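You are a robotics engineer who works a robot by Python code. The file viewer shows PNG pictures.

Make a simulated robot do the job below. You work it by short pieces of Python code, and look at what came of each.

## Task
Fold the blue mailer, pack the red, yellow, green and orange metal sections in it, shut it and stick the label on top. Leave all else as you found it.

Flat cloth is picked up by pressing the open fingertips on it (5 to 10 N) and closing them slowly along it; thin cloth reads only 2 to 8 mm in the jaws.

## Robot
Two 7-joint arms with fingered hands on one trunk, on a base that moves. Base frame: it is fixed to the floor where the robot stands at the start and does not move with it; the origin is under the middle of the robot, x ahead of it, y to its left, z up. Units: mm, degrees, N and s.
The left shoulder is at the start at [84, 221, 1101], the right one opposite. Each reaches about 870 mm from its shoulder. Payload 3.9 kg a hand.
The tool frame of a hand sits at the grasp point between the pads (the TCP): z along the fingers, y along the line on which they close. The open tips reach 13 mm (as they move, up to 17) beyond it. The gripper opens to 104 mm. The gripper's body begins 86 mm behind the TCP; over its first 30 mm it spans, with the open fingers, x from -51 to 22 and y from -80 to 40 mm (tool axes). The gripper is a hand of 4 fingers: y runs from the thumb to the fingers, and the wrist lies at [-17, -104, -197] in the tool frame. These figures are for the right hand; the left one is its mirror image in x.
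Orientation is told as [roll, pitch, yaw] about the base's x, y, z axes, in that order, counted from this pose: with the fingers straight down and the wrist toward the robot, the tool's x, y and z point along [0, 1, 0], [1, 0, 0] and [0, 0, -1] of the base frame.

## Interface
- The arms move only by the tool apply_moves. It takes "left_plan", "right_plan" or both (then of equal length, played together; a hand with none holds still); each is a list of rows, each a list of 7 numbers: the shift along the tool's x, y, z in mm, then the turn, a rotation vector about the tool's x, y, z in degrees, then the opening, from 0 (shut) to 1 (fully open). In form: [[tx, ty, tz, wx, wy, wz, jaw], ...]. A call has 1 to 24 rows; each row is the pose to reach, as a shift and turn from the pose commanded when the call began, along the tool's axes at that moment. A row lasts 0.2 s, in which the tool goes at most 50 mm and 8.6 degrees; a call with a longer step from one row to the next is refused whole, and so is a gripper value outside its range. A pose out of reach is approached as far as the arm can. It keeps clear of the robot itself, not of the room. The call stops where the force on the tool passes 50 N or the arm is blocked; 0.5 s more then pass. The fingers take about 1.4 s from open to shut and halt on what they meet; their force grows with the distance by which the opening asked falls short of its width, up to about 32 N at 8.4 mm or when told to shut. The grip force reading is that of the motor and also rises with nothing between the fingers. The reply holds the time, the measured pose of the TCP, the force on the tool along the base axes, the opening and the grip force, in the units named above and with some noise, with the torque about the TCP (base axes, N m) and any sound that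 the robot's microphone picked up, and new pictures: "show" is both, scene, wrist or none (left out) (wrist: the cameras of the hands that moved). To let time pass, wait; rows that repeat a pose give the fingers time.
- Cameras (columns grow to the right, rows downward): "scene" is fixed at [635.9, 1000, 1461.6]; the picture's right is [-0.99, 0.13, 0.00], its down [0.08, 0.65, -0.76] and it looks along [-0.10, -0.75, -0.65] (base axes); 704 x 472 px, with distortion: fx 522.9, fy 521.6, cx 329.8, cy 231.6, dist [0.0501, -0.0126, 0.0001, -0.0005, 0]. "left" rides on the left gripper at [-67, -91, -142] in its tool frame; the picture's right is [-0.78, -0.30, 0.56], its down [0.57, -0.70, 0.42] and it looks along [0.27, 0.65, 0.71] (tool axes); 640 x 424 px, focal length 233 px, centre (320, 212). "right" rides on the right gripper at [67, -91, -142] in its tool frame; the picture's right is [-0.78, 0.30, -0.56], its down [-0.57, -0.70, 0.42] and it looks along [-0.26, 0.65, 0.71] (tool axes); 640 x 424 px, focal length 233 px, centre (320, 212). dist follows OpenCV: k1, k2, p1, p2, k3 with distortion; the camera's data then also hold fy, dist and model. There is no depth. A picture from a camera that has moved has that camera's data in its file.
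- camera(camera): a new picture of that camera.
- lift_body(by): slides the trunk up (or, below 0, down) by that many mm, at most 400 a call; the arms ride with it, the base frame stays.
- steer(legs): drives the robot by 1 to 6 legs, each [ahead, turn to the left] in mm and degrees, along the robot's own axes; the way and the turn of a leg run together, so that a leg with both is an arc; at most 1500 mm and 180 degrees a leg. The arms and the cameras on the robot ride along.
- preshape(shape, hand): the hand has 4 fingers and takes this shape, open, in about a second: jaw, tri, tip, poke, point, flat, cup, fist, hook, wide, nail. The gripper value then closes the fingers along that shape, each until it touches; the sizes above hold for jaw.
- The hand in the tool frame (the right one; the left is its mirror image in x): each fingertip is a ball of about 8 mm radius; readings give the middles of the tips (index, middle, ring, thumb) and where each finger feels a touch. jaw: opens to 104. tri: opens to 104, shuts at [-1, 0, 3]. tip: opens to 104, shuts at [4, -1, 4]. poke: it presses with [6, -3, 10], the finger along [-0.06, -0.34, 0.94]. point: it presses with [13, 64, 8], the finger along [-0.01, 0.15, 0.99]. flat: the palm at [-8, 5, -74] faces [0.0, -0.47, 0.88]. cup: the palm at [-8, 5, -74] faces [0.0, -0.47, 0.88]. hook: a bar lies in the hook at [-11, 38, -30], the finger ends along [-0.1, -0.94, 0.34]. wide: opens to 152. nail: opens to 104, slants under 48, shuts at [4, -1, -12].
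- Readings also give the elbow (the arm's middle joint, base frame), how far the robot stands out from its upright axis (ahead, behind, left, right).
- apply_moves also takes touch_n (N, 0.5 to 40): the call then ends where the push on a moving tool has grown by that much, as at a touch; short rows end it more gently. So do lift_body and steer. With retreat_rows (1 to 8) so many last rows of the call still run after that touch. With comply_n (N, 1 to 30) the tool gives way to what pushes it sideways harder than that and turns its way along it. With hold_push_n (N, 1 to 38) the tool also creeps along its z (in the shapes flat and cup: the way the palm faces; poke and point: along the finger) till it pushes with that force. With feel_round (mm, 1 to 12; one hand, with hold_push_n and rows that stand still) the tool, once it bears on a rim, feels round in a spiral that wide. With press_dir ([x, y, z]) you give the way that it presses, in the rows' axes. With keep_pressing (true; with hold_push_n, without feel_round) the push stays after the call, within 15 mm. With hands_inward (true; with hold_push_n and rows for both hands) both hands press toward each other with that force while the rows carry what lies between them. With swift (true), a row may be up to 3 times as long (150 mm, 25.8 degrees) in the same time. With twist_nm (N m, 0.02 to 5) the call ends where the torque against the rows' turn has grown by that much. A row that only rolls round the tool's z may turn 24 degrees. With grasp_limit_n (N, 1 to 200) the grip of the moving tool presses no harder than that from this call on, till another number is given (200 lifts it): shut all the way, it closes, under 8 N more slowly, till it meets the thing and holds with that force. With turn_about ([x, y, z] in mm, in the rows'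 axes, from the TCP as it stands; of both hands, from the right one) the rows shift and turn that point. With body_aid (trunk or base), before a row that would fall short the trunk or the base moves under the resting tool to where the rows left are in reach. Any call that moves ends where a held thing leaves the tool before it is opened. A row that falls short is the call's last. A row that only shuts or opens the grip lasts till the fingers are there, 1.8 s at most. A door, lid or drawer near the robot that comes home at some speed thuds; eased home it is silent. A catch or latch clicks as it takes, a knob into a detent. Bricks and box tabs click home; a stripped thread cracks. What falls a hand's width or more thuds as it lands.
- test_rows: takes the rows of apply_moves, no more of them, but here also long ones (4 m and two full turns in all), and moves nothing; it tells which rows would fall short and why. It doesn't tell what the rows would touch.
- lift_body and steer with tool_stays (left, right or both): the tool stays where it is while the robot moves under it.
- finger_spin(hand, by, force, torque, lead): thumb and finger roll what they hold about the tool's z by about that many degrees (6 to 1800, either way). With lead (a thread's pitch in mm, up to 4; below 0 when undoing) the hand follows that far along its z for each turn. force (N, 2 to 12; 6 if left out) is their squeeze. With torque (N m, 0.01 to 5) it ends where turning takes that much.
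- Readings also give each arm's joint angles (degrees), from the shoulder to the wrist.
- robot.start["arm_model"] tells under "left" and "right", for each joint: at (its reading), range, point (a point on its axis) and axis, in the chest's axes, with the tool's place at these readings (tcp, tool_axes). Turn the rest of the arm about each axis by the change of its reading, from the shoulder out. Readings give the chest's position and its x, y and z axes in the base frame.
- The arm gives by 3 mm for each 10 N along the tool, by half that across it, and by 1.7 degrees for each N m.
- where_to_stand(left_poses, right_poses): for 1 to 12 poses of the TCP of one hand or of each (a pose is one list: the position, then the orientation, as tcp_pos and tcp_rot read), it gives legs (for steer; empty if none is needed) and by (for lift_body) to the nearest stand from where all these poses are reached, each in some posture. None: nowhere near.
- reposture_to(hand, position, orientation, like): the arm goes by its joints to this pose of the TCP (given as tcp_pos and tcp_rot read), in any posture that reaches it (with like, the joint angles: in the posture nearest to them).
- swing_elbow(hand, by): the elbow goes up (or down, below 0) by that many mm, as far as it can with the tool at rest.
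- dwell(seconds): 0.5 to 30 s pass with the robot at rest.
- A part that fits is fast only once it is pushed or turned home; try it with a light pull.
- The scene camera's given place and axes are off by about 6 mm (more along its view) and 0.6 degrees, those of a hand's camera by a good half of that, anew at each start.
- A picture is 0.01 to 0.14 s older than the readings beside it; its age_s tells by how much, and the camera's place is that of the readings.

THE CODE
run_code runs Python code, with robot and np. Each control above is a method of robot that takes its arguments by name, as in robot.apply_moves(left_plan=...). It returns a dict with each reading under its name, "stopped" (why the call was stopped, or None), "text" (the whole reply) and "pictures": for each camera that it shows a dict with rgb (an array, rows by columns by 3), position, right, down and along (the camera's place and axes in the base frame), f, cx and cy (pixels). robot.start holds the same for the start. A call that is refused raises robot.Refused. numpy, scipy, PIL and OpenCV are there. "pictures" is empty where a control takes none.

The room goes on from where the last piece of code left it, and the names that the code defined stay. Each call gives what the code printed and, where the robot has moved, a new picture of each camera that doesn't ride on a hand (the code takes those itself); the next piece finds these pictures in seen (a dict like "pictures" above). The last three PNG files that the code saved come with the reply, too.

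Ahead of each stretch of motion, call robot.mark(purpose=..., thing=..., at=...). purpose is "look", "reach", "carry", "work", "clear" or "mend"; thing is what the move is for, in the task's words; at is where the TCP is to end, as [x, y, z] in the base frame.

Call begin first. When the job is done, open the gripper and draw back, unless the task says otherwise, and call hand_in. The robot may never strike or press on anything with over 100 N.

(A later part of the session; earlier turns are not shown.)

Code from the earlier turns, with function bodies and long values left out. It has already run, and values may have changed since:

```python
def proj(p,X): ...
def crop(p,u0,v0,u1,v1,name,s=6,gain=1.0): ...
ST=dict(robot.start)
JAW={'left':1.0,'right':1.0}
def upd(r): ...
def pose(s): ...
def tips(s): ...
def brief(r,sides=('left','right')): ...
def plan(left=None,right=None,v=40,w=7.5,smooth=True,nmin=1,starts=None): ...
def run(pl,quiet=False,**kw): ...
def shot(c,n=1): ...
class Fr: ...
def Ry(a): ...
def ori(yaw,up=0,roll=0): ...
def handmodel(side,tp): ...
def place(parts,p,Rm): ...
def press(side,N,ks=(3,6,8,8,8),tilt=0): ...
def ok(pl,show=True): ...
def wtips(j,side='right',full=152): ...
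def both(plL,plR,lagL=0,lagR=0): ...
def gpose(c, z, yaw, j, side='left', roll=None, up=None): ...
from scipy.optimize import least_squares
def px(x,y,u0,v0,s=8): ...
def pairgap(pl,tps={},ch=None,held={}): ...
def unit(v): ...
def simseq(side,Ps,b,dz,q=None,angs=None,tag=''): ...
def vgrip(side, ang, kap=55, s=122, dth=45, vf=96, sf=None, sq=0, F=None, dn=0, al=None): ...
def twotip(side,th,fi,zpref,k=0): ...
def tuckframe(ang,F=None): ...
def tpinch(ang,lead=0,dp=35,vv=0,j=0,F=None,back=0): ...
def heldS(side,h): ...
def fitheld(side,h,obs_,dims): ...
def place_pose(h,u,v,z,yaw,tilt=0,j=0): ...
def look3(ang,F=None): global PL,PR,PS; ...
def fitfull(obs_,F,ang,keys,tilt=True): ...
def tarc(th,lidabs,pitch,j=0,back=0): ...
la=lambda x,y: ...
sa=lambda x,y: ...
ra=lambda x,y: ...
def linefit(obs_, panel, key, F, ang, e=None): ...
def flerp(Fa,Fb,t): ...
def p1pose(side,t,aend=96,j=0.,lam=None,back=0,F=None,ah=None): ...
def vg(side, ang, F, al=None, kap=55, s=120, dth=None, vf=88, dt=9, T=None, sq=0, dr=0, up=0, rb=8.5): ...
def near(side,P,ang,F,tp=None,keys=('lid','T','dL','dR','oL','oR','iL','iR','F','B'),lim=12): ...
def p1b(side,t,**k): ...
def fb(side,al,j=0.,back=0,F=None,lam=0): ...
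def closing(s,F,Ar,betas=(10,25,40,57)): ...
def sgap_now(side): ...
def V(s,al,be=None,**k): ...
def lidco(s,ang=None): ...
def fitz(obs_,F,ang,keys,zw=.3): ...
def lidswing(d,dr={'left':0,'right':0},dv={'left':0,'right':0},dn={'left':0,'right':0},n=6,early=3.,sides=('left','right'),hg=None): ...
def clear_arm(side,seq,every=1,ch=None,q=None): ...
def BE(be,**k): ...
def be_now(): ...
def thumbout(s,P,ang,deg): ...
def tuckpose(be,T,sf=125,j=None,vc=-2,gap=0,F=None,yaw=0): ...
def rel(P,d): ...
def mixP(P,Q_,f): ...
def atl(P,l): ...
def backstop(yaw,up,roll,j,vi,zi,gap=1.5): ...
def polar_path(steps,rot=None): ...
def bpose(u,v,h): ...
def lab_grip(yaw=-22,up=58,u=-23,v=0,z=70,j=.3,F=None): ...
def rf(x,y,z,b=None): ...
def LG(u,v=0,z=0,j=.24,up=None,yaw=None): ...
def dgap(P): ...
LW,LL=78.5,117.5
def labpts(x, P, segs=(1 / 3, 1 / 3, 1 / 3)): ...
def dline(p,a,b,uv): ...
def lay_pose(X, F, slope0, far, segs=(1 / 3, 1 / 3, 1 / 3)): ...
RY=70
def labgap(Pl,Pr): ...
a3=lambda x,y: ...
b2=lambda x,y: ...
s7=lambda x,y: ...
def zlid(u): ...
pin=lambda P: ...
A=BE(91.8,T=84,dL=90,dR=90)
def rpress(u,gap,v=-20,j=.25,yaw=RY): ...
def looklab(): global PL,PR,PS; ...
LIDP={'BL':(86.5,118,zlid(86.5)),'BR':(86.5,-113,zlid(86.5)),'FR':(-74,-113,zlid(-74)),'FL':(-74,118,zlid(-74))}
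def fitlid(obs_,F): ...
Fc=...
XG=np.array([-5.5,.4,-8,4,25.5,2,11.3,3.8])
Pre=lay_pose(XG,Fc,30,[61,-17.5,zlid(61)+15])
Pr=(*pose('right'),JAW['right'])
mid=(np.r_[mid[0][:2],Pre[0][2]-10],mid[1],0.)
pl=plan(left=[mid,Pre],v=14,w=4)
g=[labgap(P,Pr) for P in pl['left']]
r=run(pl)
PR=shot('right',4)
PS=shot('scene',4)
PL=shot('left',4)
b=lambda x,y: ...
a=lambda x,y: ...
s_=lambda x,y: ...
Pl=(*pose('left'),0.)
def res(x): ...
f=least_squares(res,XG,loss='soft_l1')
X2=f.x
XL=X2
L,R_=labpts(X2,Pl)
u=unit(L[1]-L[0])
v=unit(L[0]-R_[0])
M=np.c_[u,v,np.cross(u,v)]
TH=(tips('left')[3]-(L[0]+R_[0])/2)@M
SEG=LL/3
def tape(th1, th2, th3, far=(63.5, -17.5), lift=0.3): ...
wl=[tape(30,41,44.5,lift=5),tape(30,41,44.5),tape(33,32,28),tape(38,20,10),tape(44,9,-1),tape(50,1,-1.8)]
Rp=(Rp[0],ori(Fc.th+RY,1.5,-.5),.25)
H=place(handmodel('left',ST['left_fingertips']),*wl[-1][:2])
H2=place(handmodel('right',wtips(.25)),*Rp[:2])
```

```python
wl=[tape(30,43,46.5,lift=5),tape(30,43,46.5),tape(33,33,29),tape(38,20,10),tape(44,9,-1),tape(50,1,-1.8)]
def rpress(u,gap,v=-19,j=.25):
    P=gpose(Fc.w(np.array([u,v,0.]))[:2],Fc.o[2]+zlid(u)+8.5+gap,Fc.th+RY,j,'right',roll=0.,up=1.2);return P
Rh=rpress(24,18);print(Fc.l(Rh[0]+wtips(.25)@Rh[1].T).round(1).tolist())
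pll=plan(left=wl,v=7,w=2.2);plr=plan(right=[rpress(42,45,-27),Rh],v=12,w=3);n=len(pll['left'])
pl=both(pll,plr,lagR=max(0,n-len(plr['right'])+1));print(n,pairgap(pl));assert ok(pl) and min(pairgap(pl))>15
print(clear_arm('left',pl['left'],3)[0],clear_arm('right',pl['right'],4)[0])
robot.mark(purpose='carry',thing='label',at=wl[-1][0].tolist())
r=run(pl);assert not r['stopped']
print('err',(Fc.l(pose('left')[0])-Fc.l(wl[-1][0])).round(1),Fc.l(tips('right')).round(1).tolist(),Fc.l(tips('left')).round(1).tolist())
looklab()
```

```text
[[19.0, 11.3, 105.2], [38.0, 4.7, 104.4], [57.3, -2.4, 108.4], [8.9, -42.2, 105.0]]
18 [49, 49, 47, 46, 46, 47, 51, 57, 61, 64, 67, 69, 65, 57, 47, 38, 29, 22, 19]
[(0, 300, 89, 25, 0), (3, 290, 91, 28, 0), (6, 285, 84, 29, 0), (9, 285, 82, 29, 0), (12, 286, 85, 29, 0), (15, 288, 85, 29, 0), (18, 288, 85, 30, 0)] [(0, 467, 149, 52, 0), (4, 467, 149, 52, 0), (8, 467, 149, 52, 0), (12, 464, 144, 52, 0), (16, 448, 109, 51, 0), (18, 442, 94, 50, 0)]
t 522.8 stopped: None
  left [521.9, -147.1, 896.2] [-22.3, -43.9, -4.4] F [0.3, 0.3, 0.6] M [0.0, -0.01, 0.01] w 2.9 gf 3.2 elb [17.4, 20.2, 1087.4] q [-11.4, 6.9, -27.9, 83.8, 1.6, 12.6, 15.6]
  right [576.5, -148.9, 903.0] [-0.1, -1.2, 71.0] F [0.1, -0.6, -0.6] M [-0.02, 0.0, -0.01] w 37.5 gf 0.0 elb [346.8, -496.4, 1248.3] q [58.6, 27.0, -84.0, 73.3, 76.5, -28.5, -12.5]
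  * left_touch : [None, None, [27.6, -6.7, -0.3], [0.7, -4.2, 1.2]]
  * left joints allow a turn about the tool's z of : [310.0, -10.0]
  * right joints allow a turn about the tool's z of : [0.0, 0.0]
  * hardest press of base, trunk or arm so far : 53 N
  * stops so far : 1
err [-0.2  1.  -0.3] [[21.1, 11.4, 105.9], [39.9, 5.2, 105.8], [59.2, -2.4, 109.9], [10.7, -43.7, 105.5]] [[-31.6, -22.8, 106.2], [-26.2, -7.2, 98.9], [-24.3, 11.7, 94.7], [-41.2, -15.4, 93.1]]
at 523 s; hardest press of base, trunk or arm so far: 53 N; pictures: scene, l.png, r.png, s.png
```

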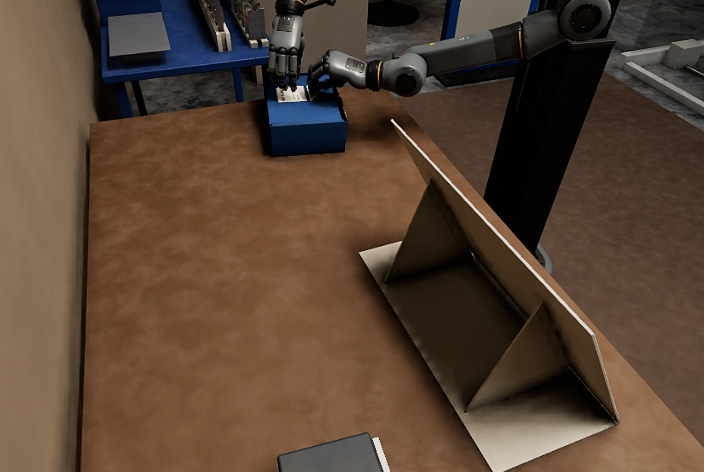

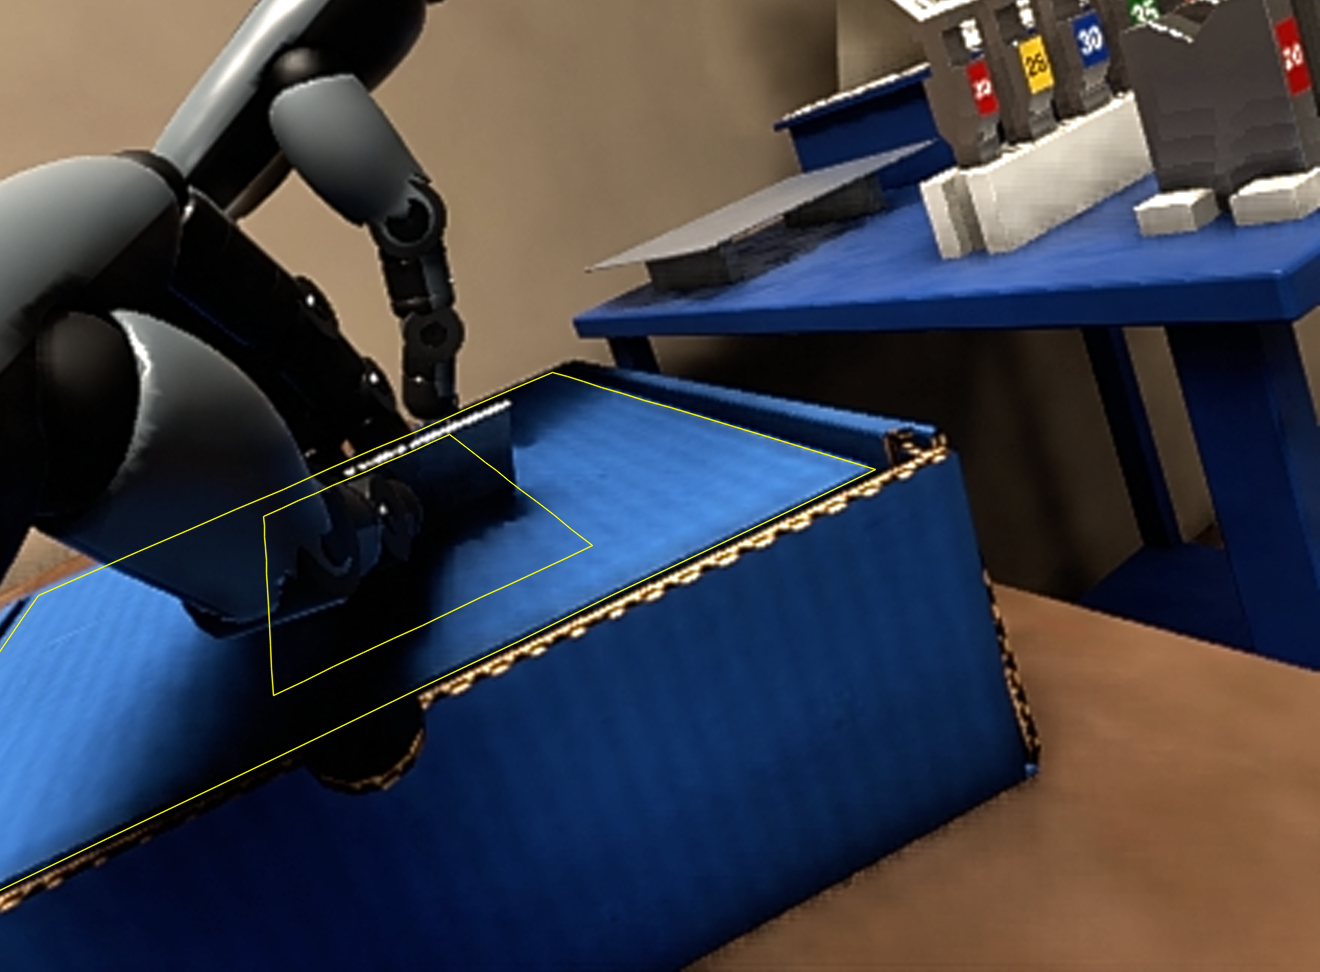

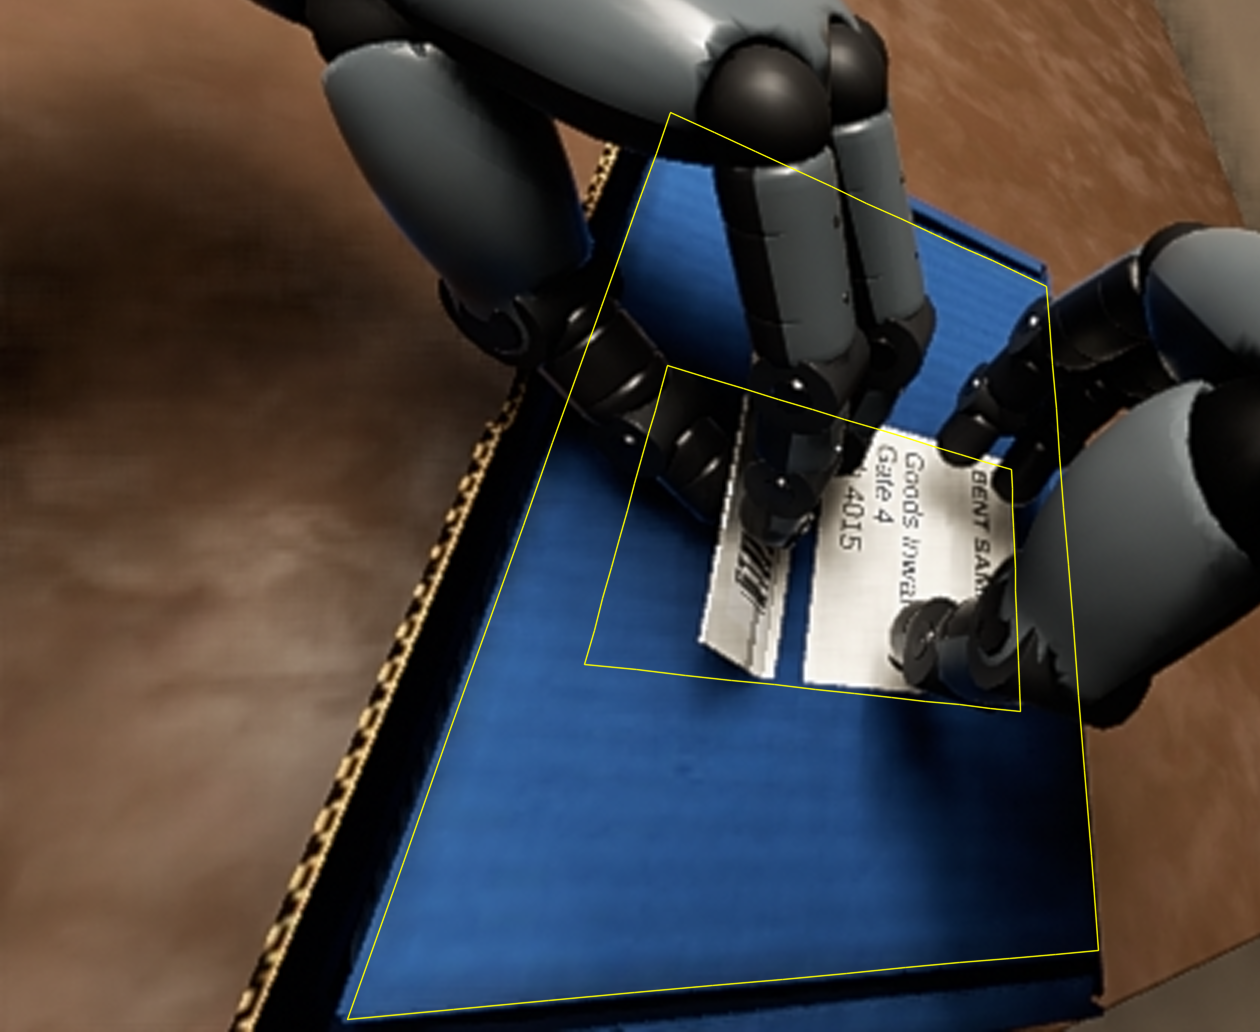

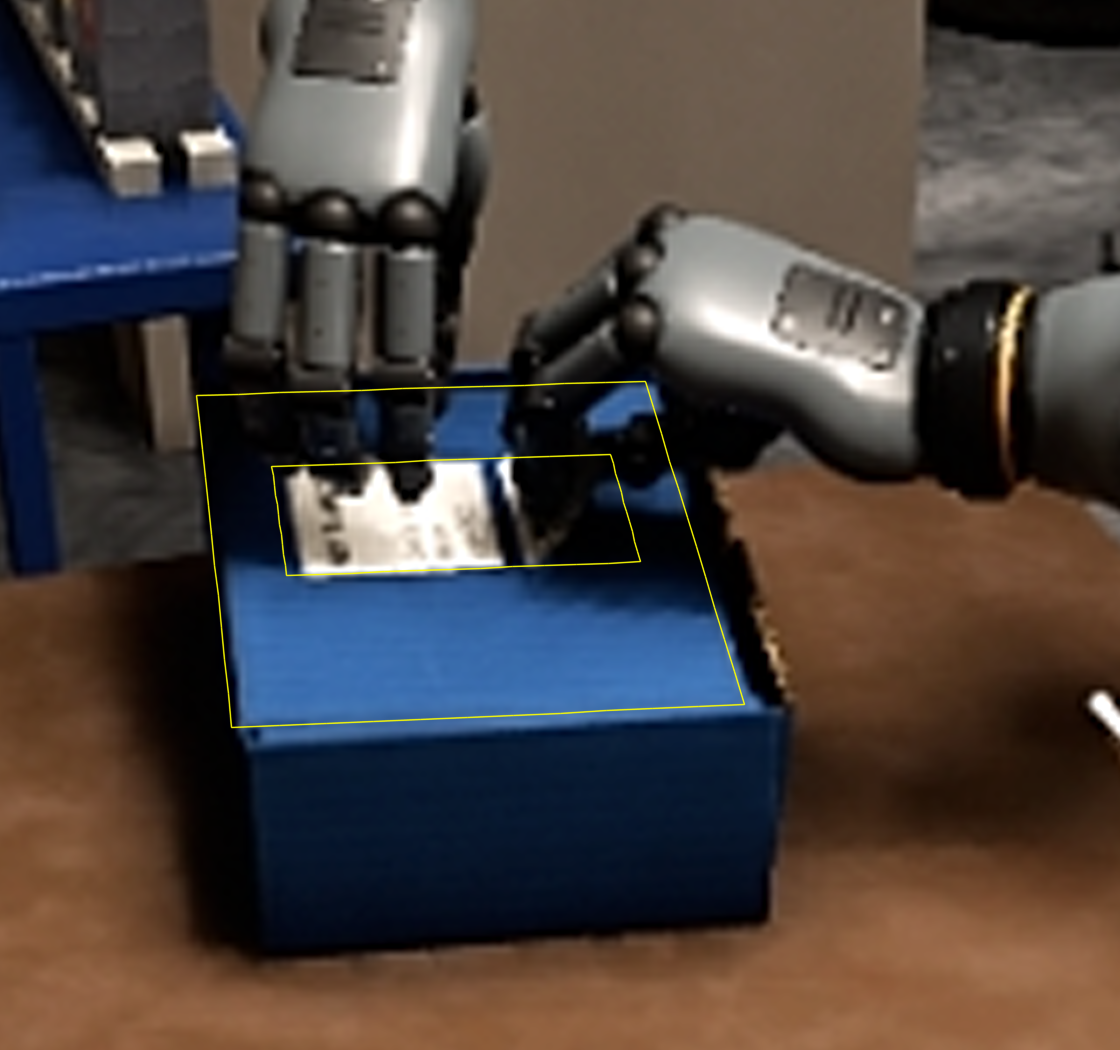

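```python
Pr=(*pose('right'),JAW['right']);gap=(Fc.l(tips('right'))[:2,2]-8.5-zlid(30)).min();print(gap)
pl=plan(right=[rel(Pr,[-2,0,-(gap-3.5)])],v=8,nmin=3);assert ok(pl)
robot.mark(purpose='work',thing='label',at=rel(Pr,[-2,0,-gap])[0].tolist())
r=run(pl,quiet=True)
r=press('right',18,ks=(2,4,5,5,5,5,5,5,5,5))
p,Rm=pose('right');print(Fc.l(tips('right')).round(1).tolist(),[None if t is None else Fc.l(p+Rm@t).round(1).tolist() for t in r.get('right_touch') or []])
looklab()
```

```text
18.73715652815504
t 526.1 stopped: None
  right [574.5, -149.7, 885.2] [-0.3, -0.5, 70.9] F [-2.8, -2.4, 18.8] M [-0.53, 0.25, -0.02] w 37.6 gf 0.1 elb [341.3, -482.1, 1240.3] q [57.6, 23.9, -84.0, 68.5, 78.1, -28.1, -15.7]
  * left_mean force : [1.04, 0.39, -0.89]
  * left_touch : [None, None, [29.8, -7.3, -0.8], [0.5, -3.3, 2.1]]
  * right_mean force : [-1.59, -2.24, 18.28]
  * right_still pressing with : 18
  * right_touch : [[12.5, 29.2, 12.5], [-16.1, 25.6, 13.0], None, [3.7, -33.5, 13.1]]
  * right joints allow a turn about the tool's z of : [0.0, 0.0]
  * hardest press of base, trunk or arm so far : 53 N
  * stops so far : 1
[[19.2, 10.6, 87.8], [37.8, 3.3, 87.8], [57.2, -3.2, 91.9], [8.8, -44.9, 88.2]] [[16.6, 13.4, 79.2], [42.3, 0.3, 78.8], None, [3.6, -48.5, 78.1]]
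at 526 s; hardest press of base, trunk or arm so far: 53 N; pictures: scene, l.png, r.png, s.png
```

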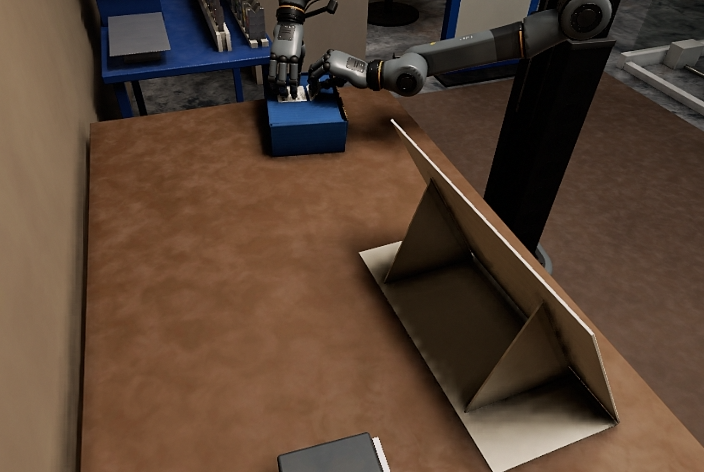

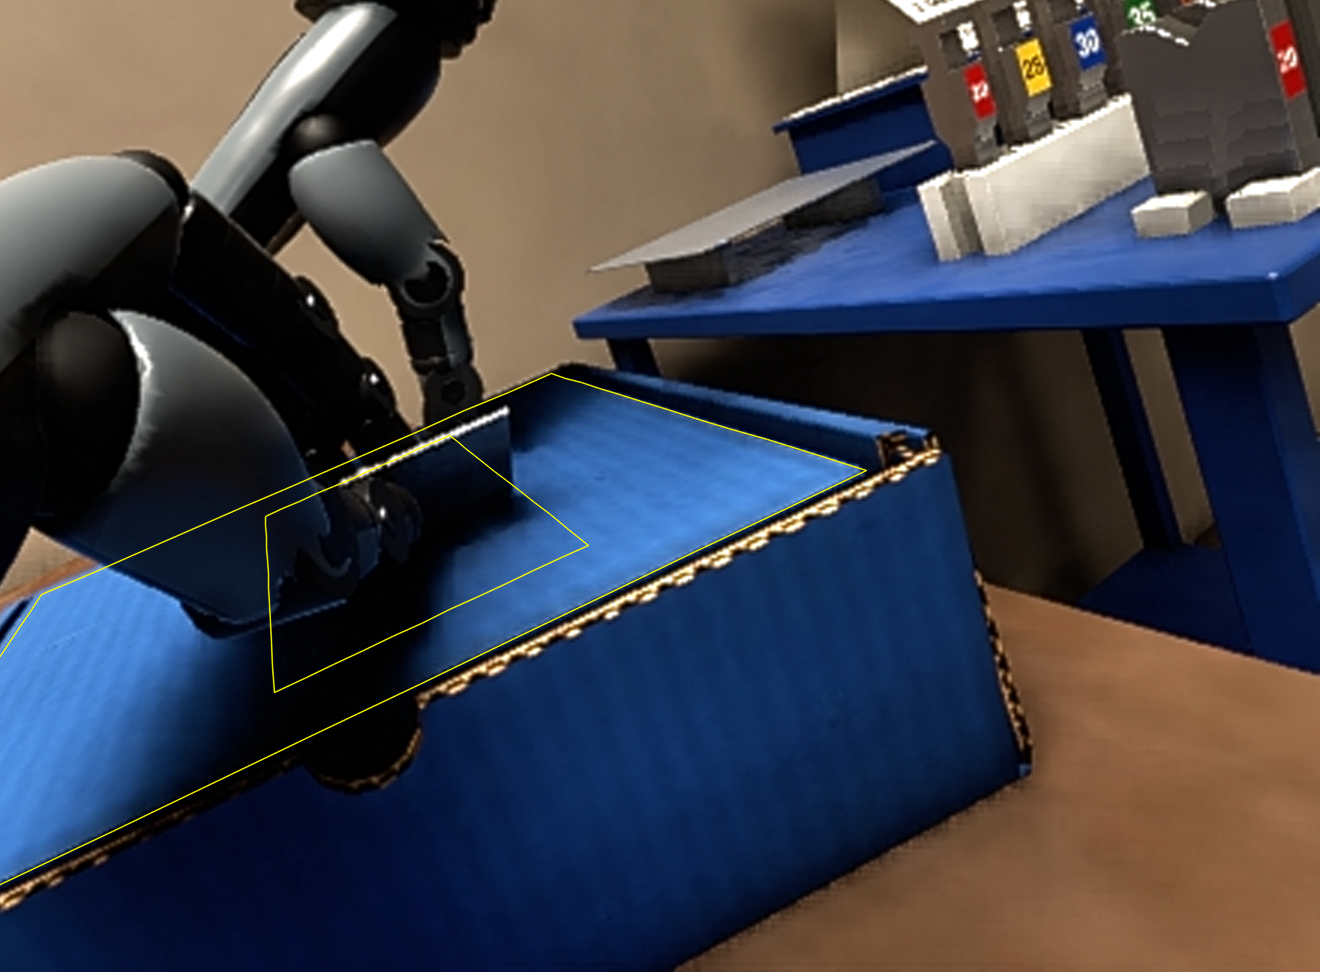

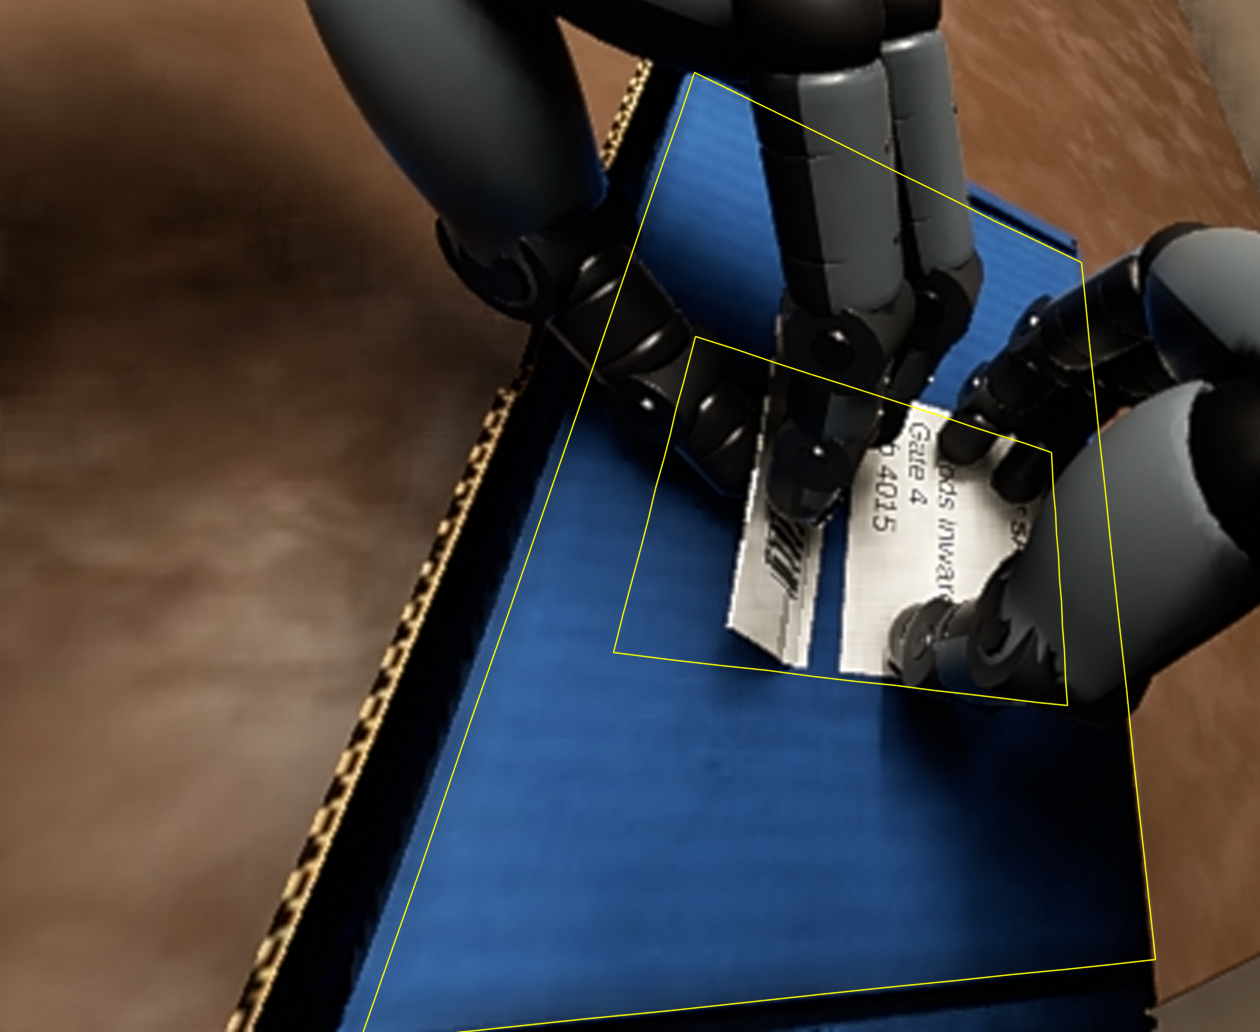

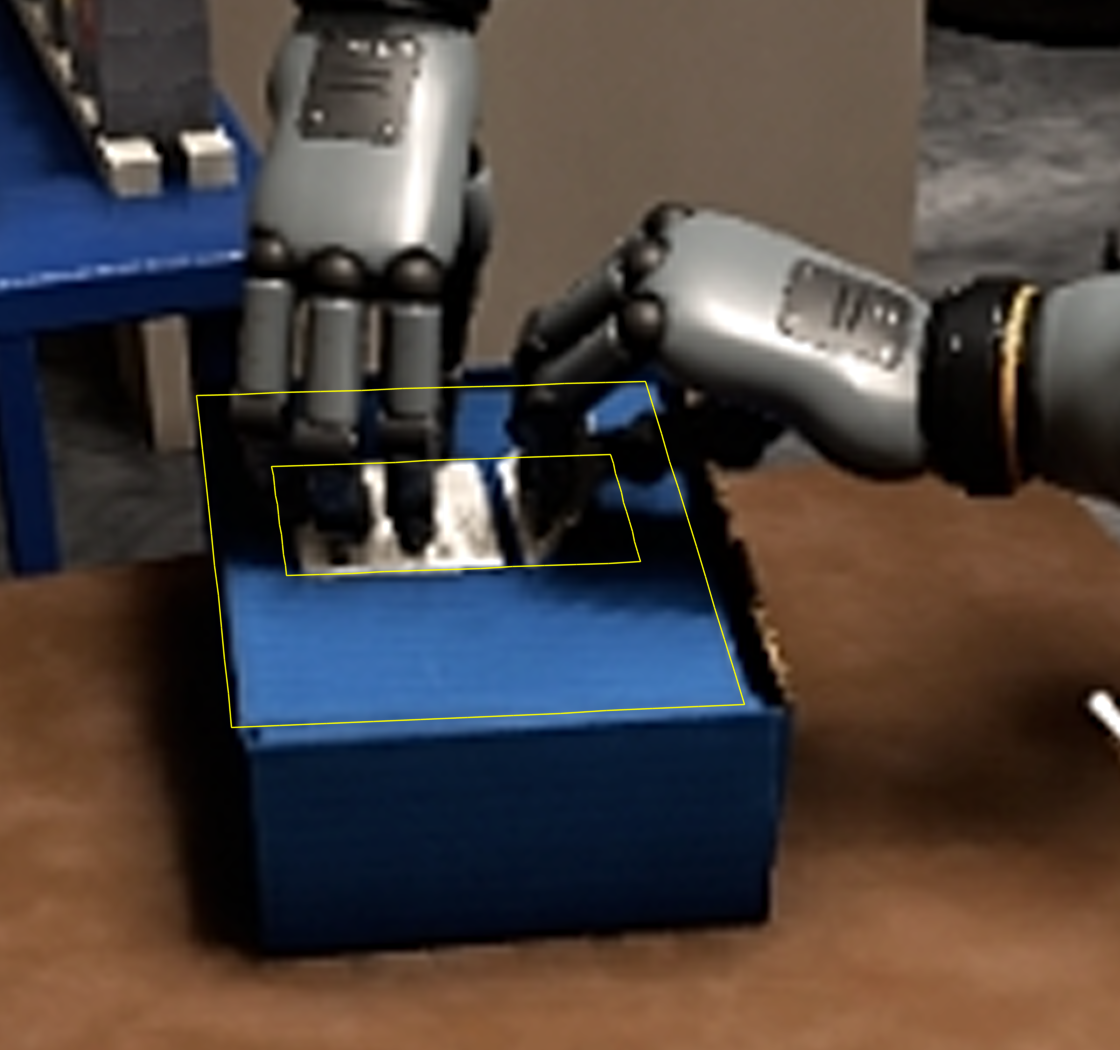

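```python
robot.mark(purpose='clear',thing='label',at=pose('left')[0].tolist())
JL=.13
r=upd(robot.apply_moves(left_plan=[[0,0,0,0,0,0,JL]],grasp_limit_n=30));JAW['left']=JL;brief(r)
p,Rm=pose('left');print(r['left_fingertips'],Fc.l(tips('left')).round(1).tolist(),[None if t is None else Fc.l(p+Rm@t).round(1).tolist() for t in r.get('left_touch') or []])
looklab()
```

```text
t 528.1 stopped: None
  left [521.7, -147.4, 898.5] [-22.3, -44.0, -4.6] F [-2.2, 0.5, 1.0] M [-0.02, 0.01, 0.01] w 19.1 gf 0.1 elb [24.1, 22.1, 1089.5] q [-11.1, 7.0, -27.9, 83.4, 1.8, 12.7, 15.7]
  right [574.5, -149.9, 885.4] [-0.5, -1.1, 71.0] F [0.3, -2.6, 16.7] M [-0.3, 0.08, 0.0] w 35.6 gf 0.2 elb [343.1, -479.6, 1236.8] q [57.4, 24.2, -84.0, 68.9, 77.7, -27.6, -15.7]
  * left_mean force : [0.07, 0.35, -0.14]
  * left_touch : [None, None, None, [-0.9, -10.0, 2.1]]
  * right_mean force : [-1.53, -3.15, 17.58]
  * right_still pressing with : 18
  * right_touch : [None, [-14.7, 25.8, 13.2], None, [4.2, -30.4, 12.4]]
  * left joints allow a turn about the tool's z of : [310.0, -10.0]
  * hardest press of base, trunk or arm so far : 53 N
  * stops so far : 1
[[-8.6, 18.2, 3.8], [11.3, 17.0, 4.2], [31.5, 17.4, -0.1], [-1.3, -17.2, 2.5]] [[-22.1, -26.0, 117.2], [-15.8, -8.2, 110.7], [-11.0, 11.7, 108.3], [-45.7, -16.4, 91.5]] [None, None, None, [-40.6, -16.4, 96.7]]
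at 528 s; hardest press of base, trunk or arm so far: 53 N; pictures: scene, l.png, r.png, s.png
```

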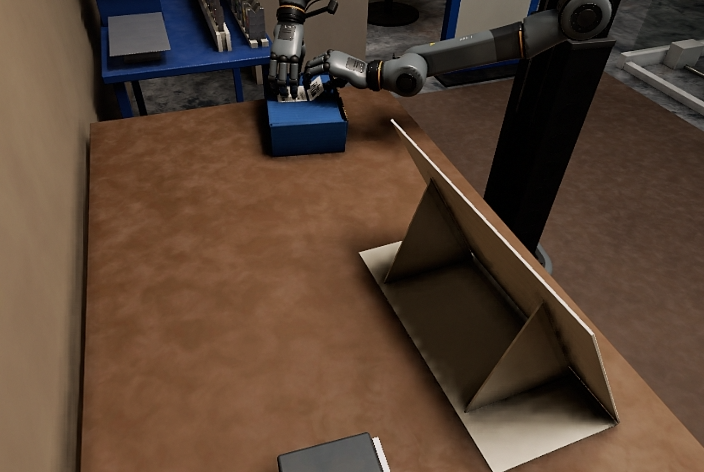

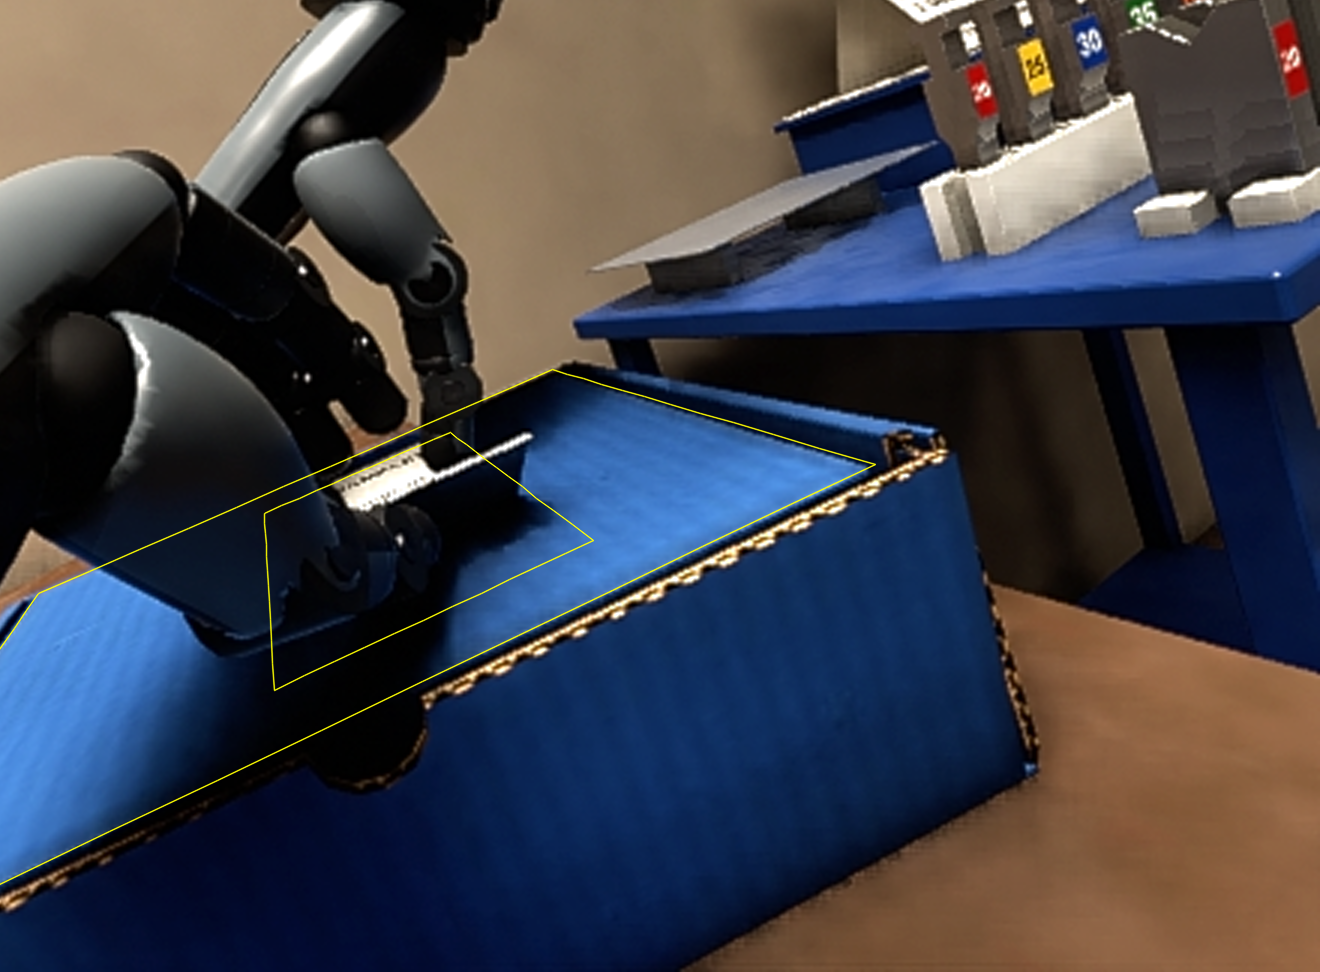

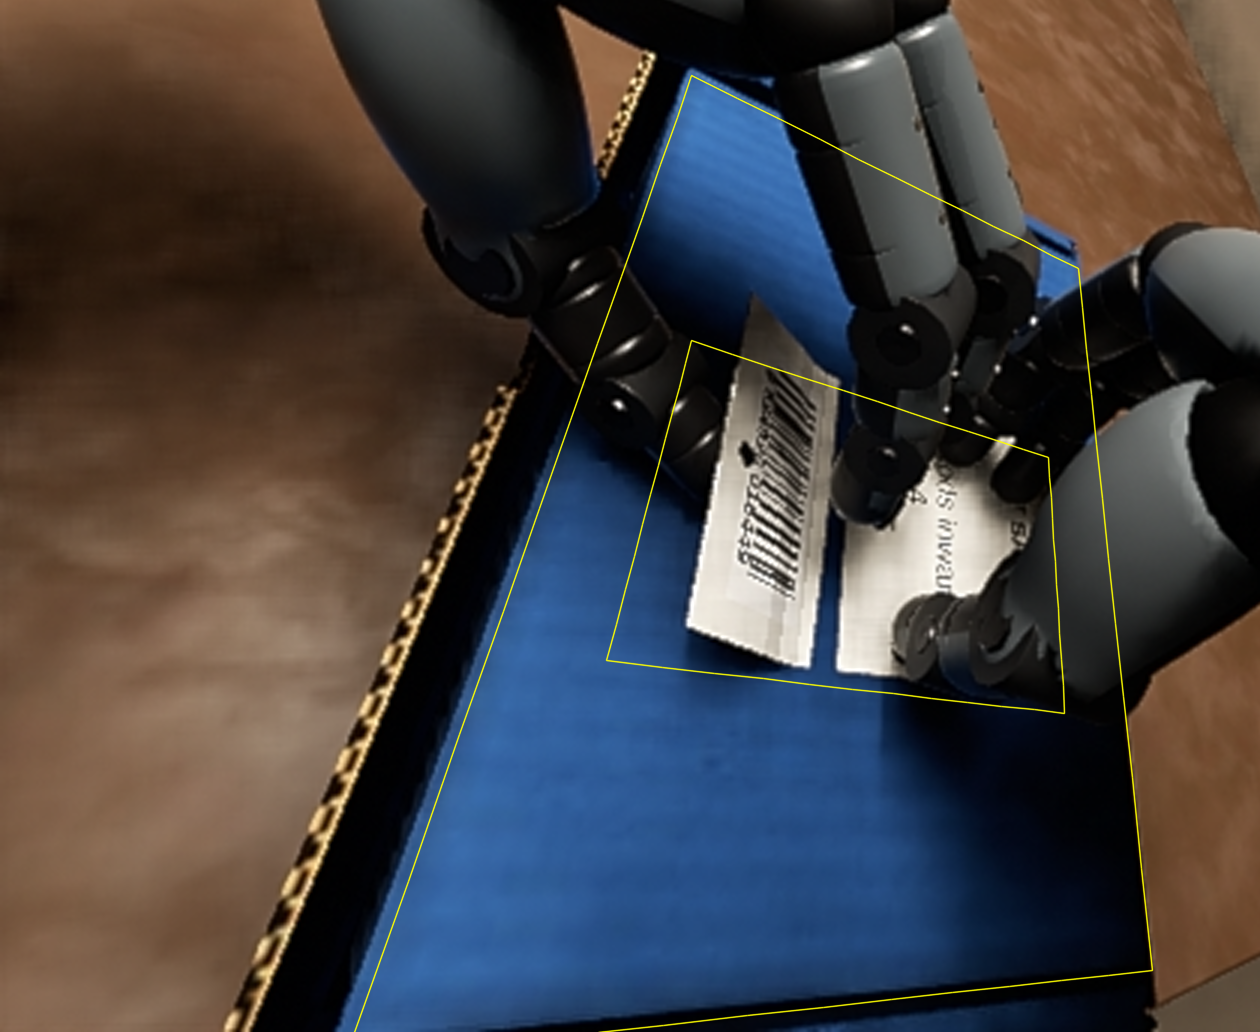

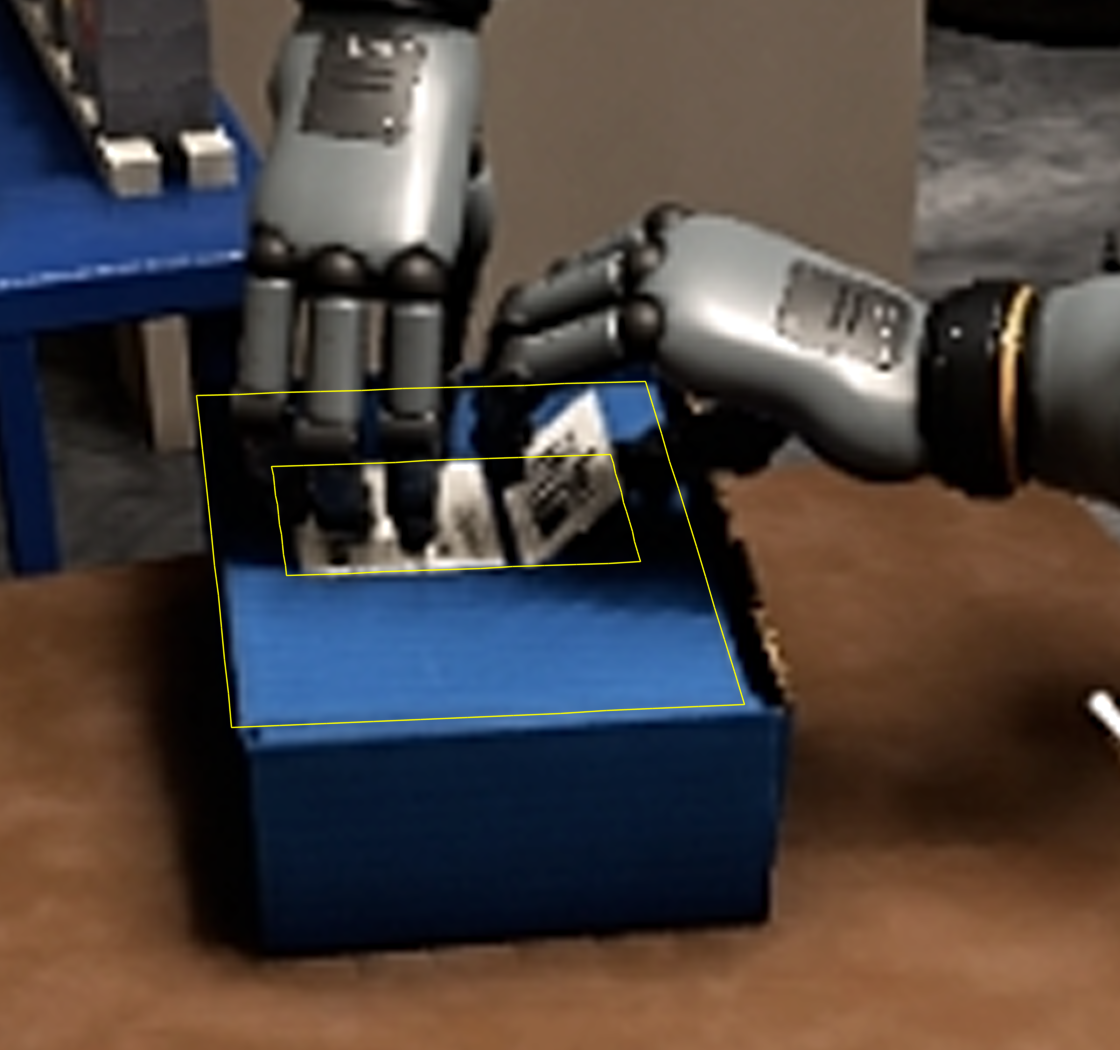

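```python
Pl=(*pose('left'),JAW['left'])
wl=[rel(Pl,[-8,0,-2.5]),rel(Pl,[-26,2,-2])]
pl=plan(left=wl,v=2.2);assert ok(pl);print(len(pl['left']),[near('left',P,A,Fc,lim=12)[:1] for P in pl['left'][::4]])
robot.mark(purpose='clear',thing='label',at=wl[-1][0].tolist())
r=run(pl,quiet=True,touch_n=6);brief(r)
p,Rm=pose('left');print(r['left_fingertips'],Fc.l(tips('left')).round(1).tolist(),[None if t is None else Fc.l(p+Rm@t).round(1).tolist() for t in r.get('left_touch') or []])
looklab()
```

```text
15 [[(7, 'thumb', 'lid')], [(5, 'thumb', 'lid')], [(5, 'thumb', 'lid')], [(6, 'thumb', 'T')]]
t 531.4 stopped: None
  left [496.8, -145.4, 895.6] [-22.3, -44.0, -4.5] F [0.5, 0.4, 0.4] M [0.0, 0.01, 0.01] w 19.4 gf 0.0 elb [-2.7, 19.9, 1092.2] q [-15.5, 7.7, -28.6, 86.5, 0.9, 13.7, 15.2]
  right [576.5, -148.8, 884.9] [-0.4, -1.0, 71.1] F [0.5, -0.7, 17.4] M [-0.43, 0.21, 0.04] w 37.8 gf 0.0 elb [341.4, -480.0, 1240.8] q [57.5, 23.9, -83.9, 68.5, 78.1, -27.9, -16.0]
  * right_still pressing with : 18
  * right_touch : [None, [-15.8, 25.2, 12.4], None, [4.3, -31.8, 13.4]]
  * left joints allow a turn about the tool's z of : [310.0, -10.0]
  * hardest press of base, trunk or arm so far : 53 N
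  * stops so far : 1
[[-8.6, 18.2, 3.8], [11.3, 17.0, 4.2], [31.5, 17.4, -0.1], [0.2, -18.9, 2.5]] [[-46.9, -23.6, 114.3], [-40.6, -5.8, 107.8], [-35.9, 14.1, 105.4], [-71.2, -12.7, 87.0]] []
at 531 s; hardest press of base, trunk or arm so far: 53 N; pictures: scene, l.png, r.png, s.png
```

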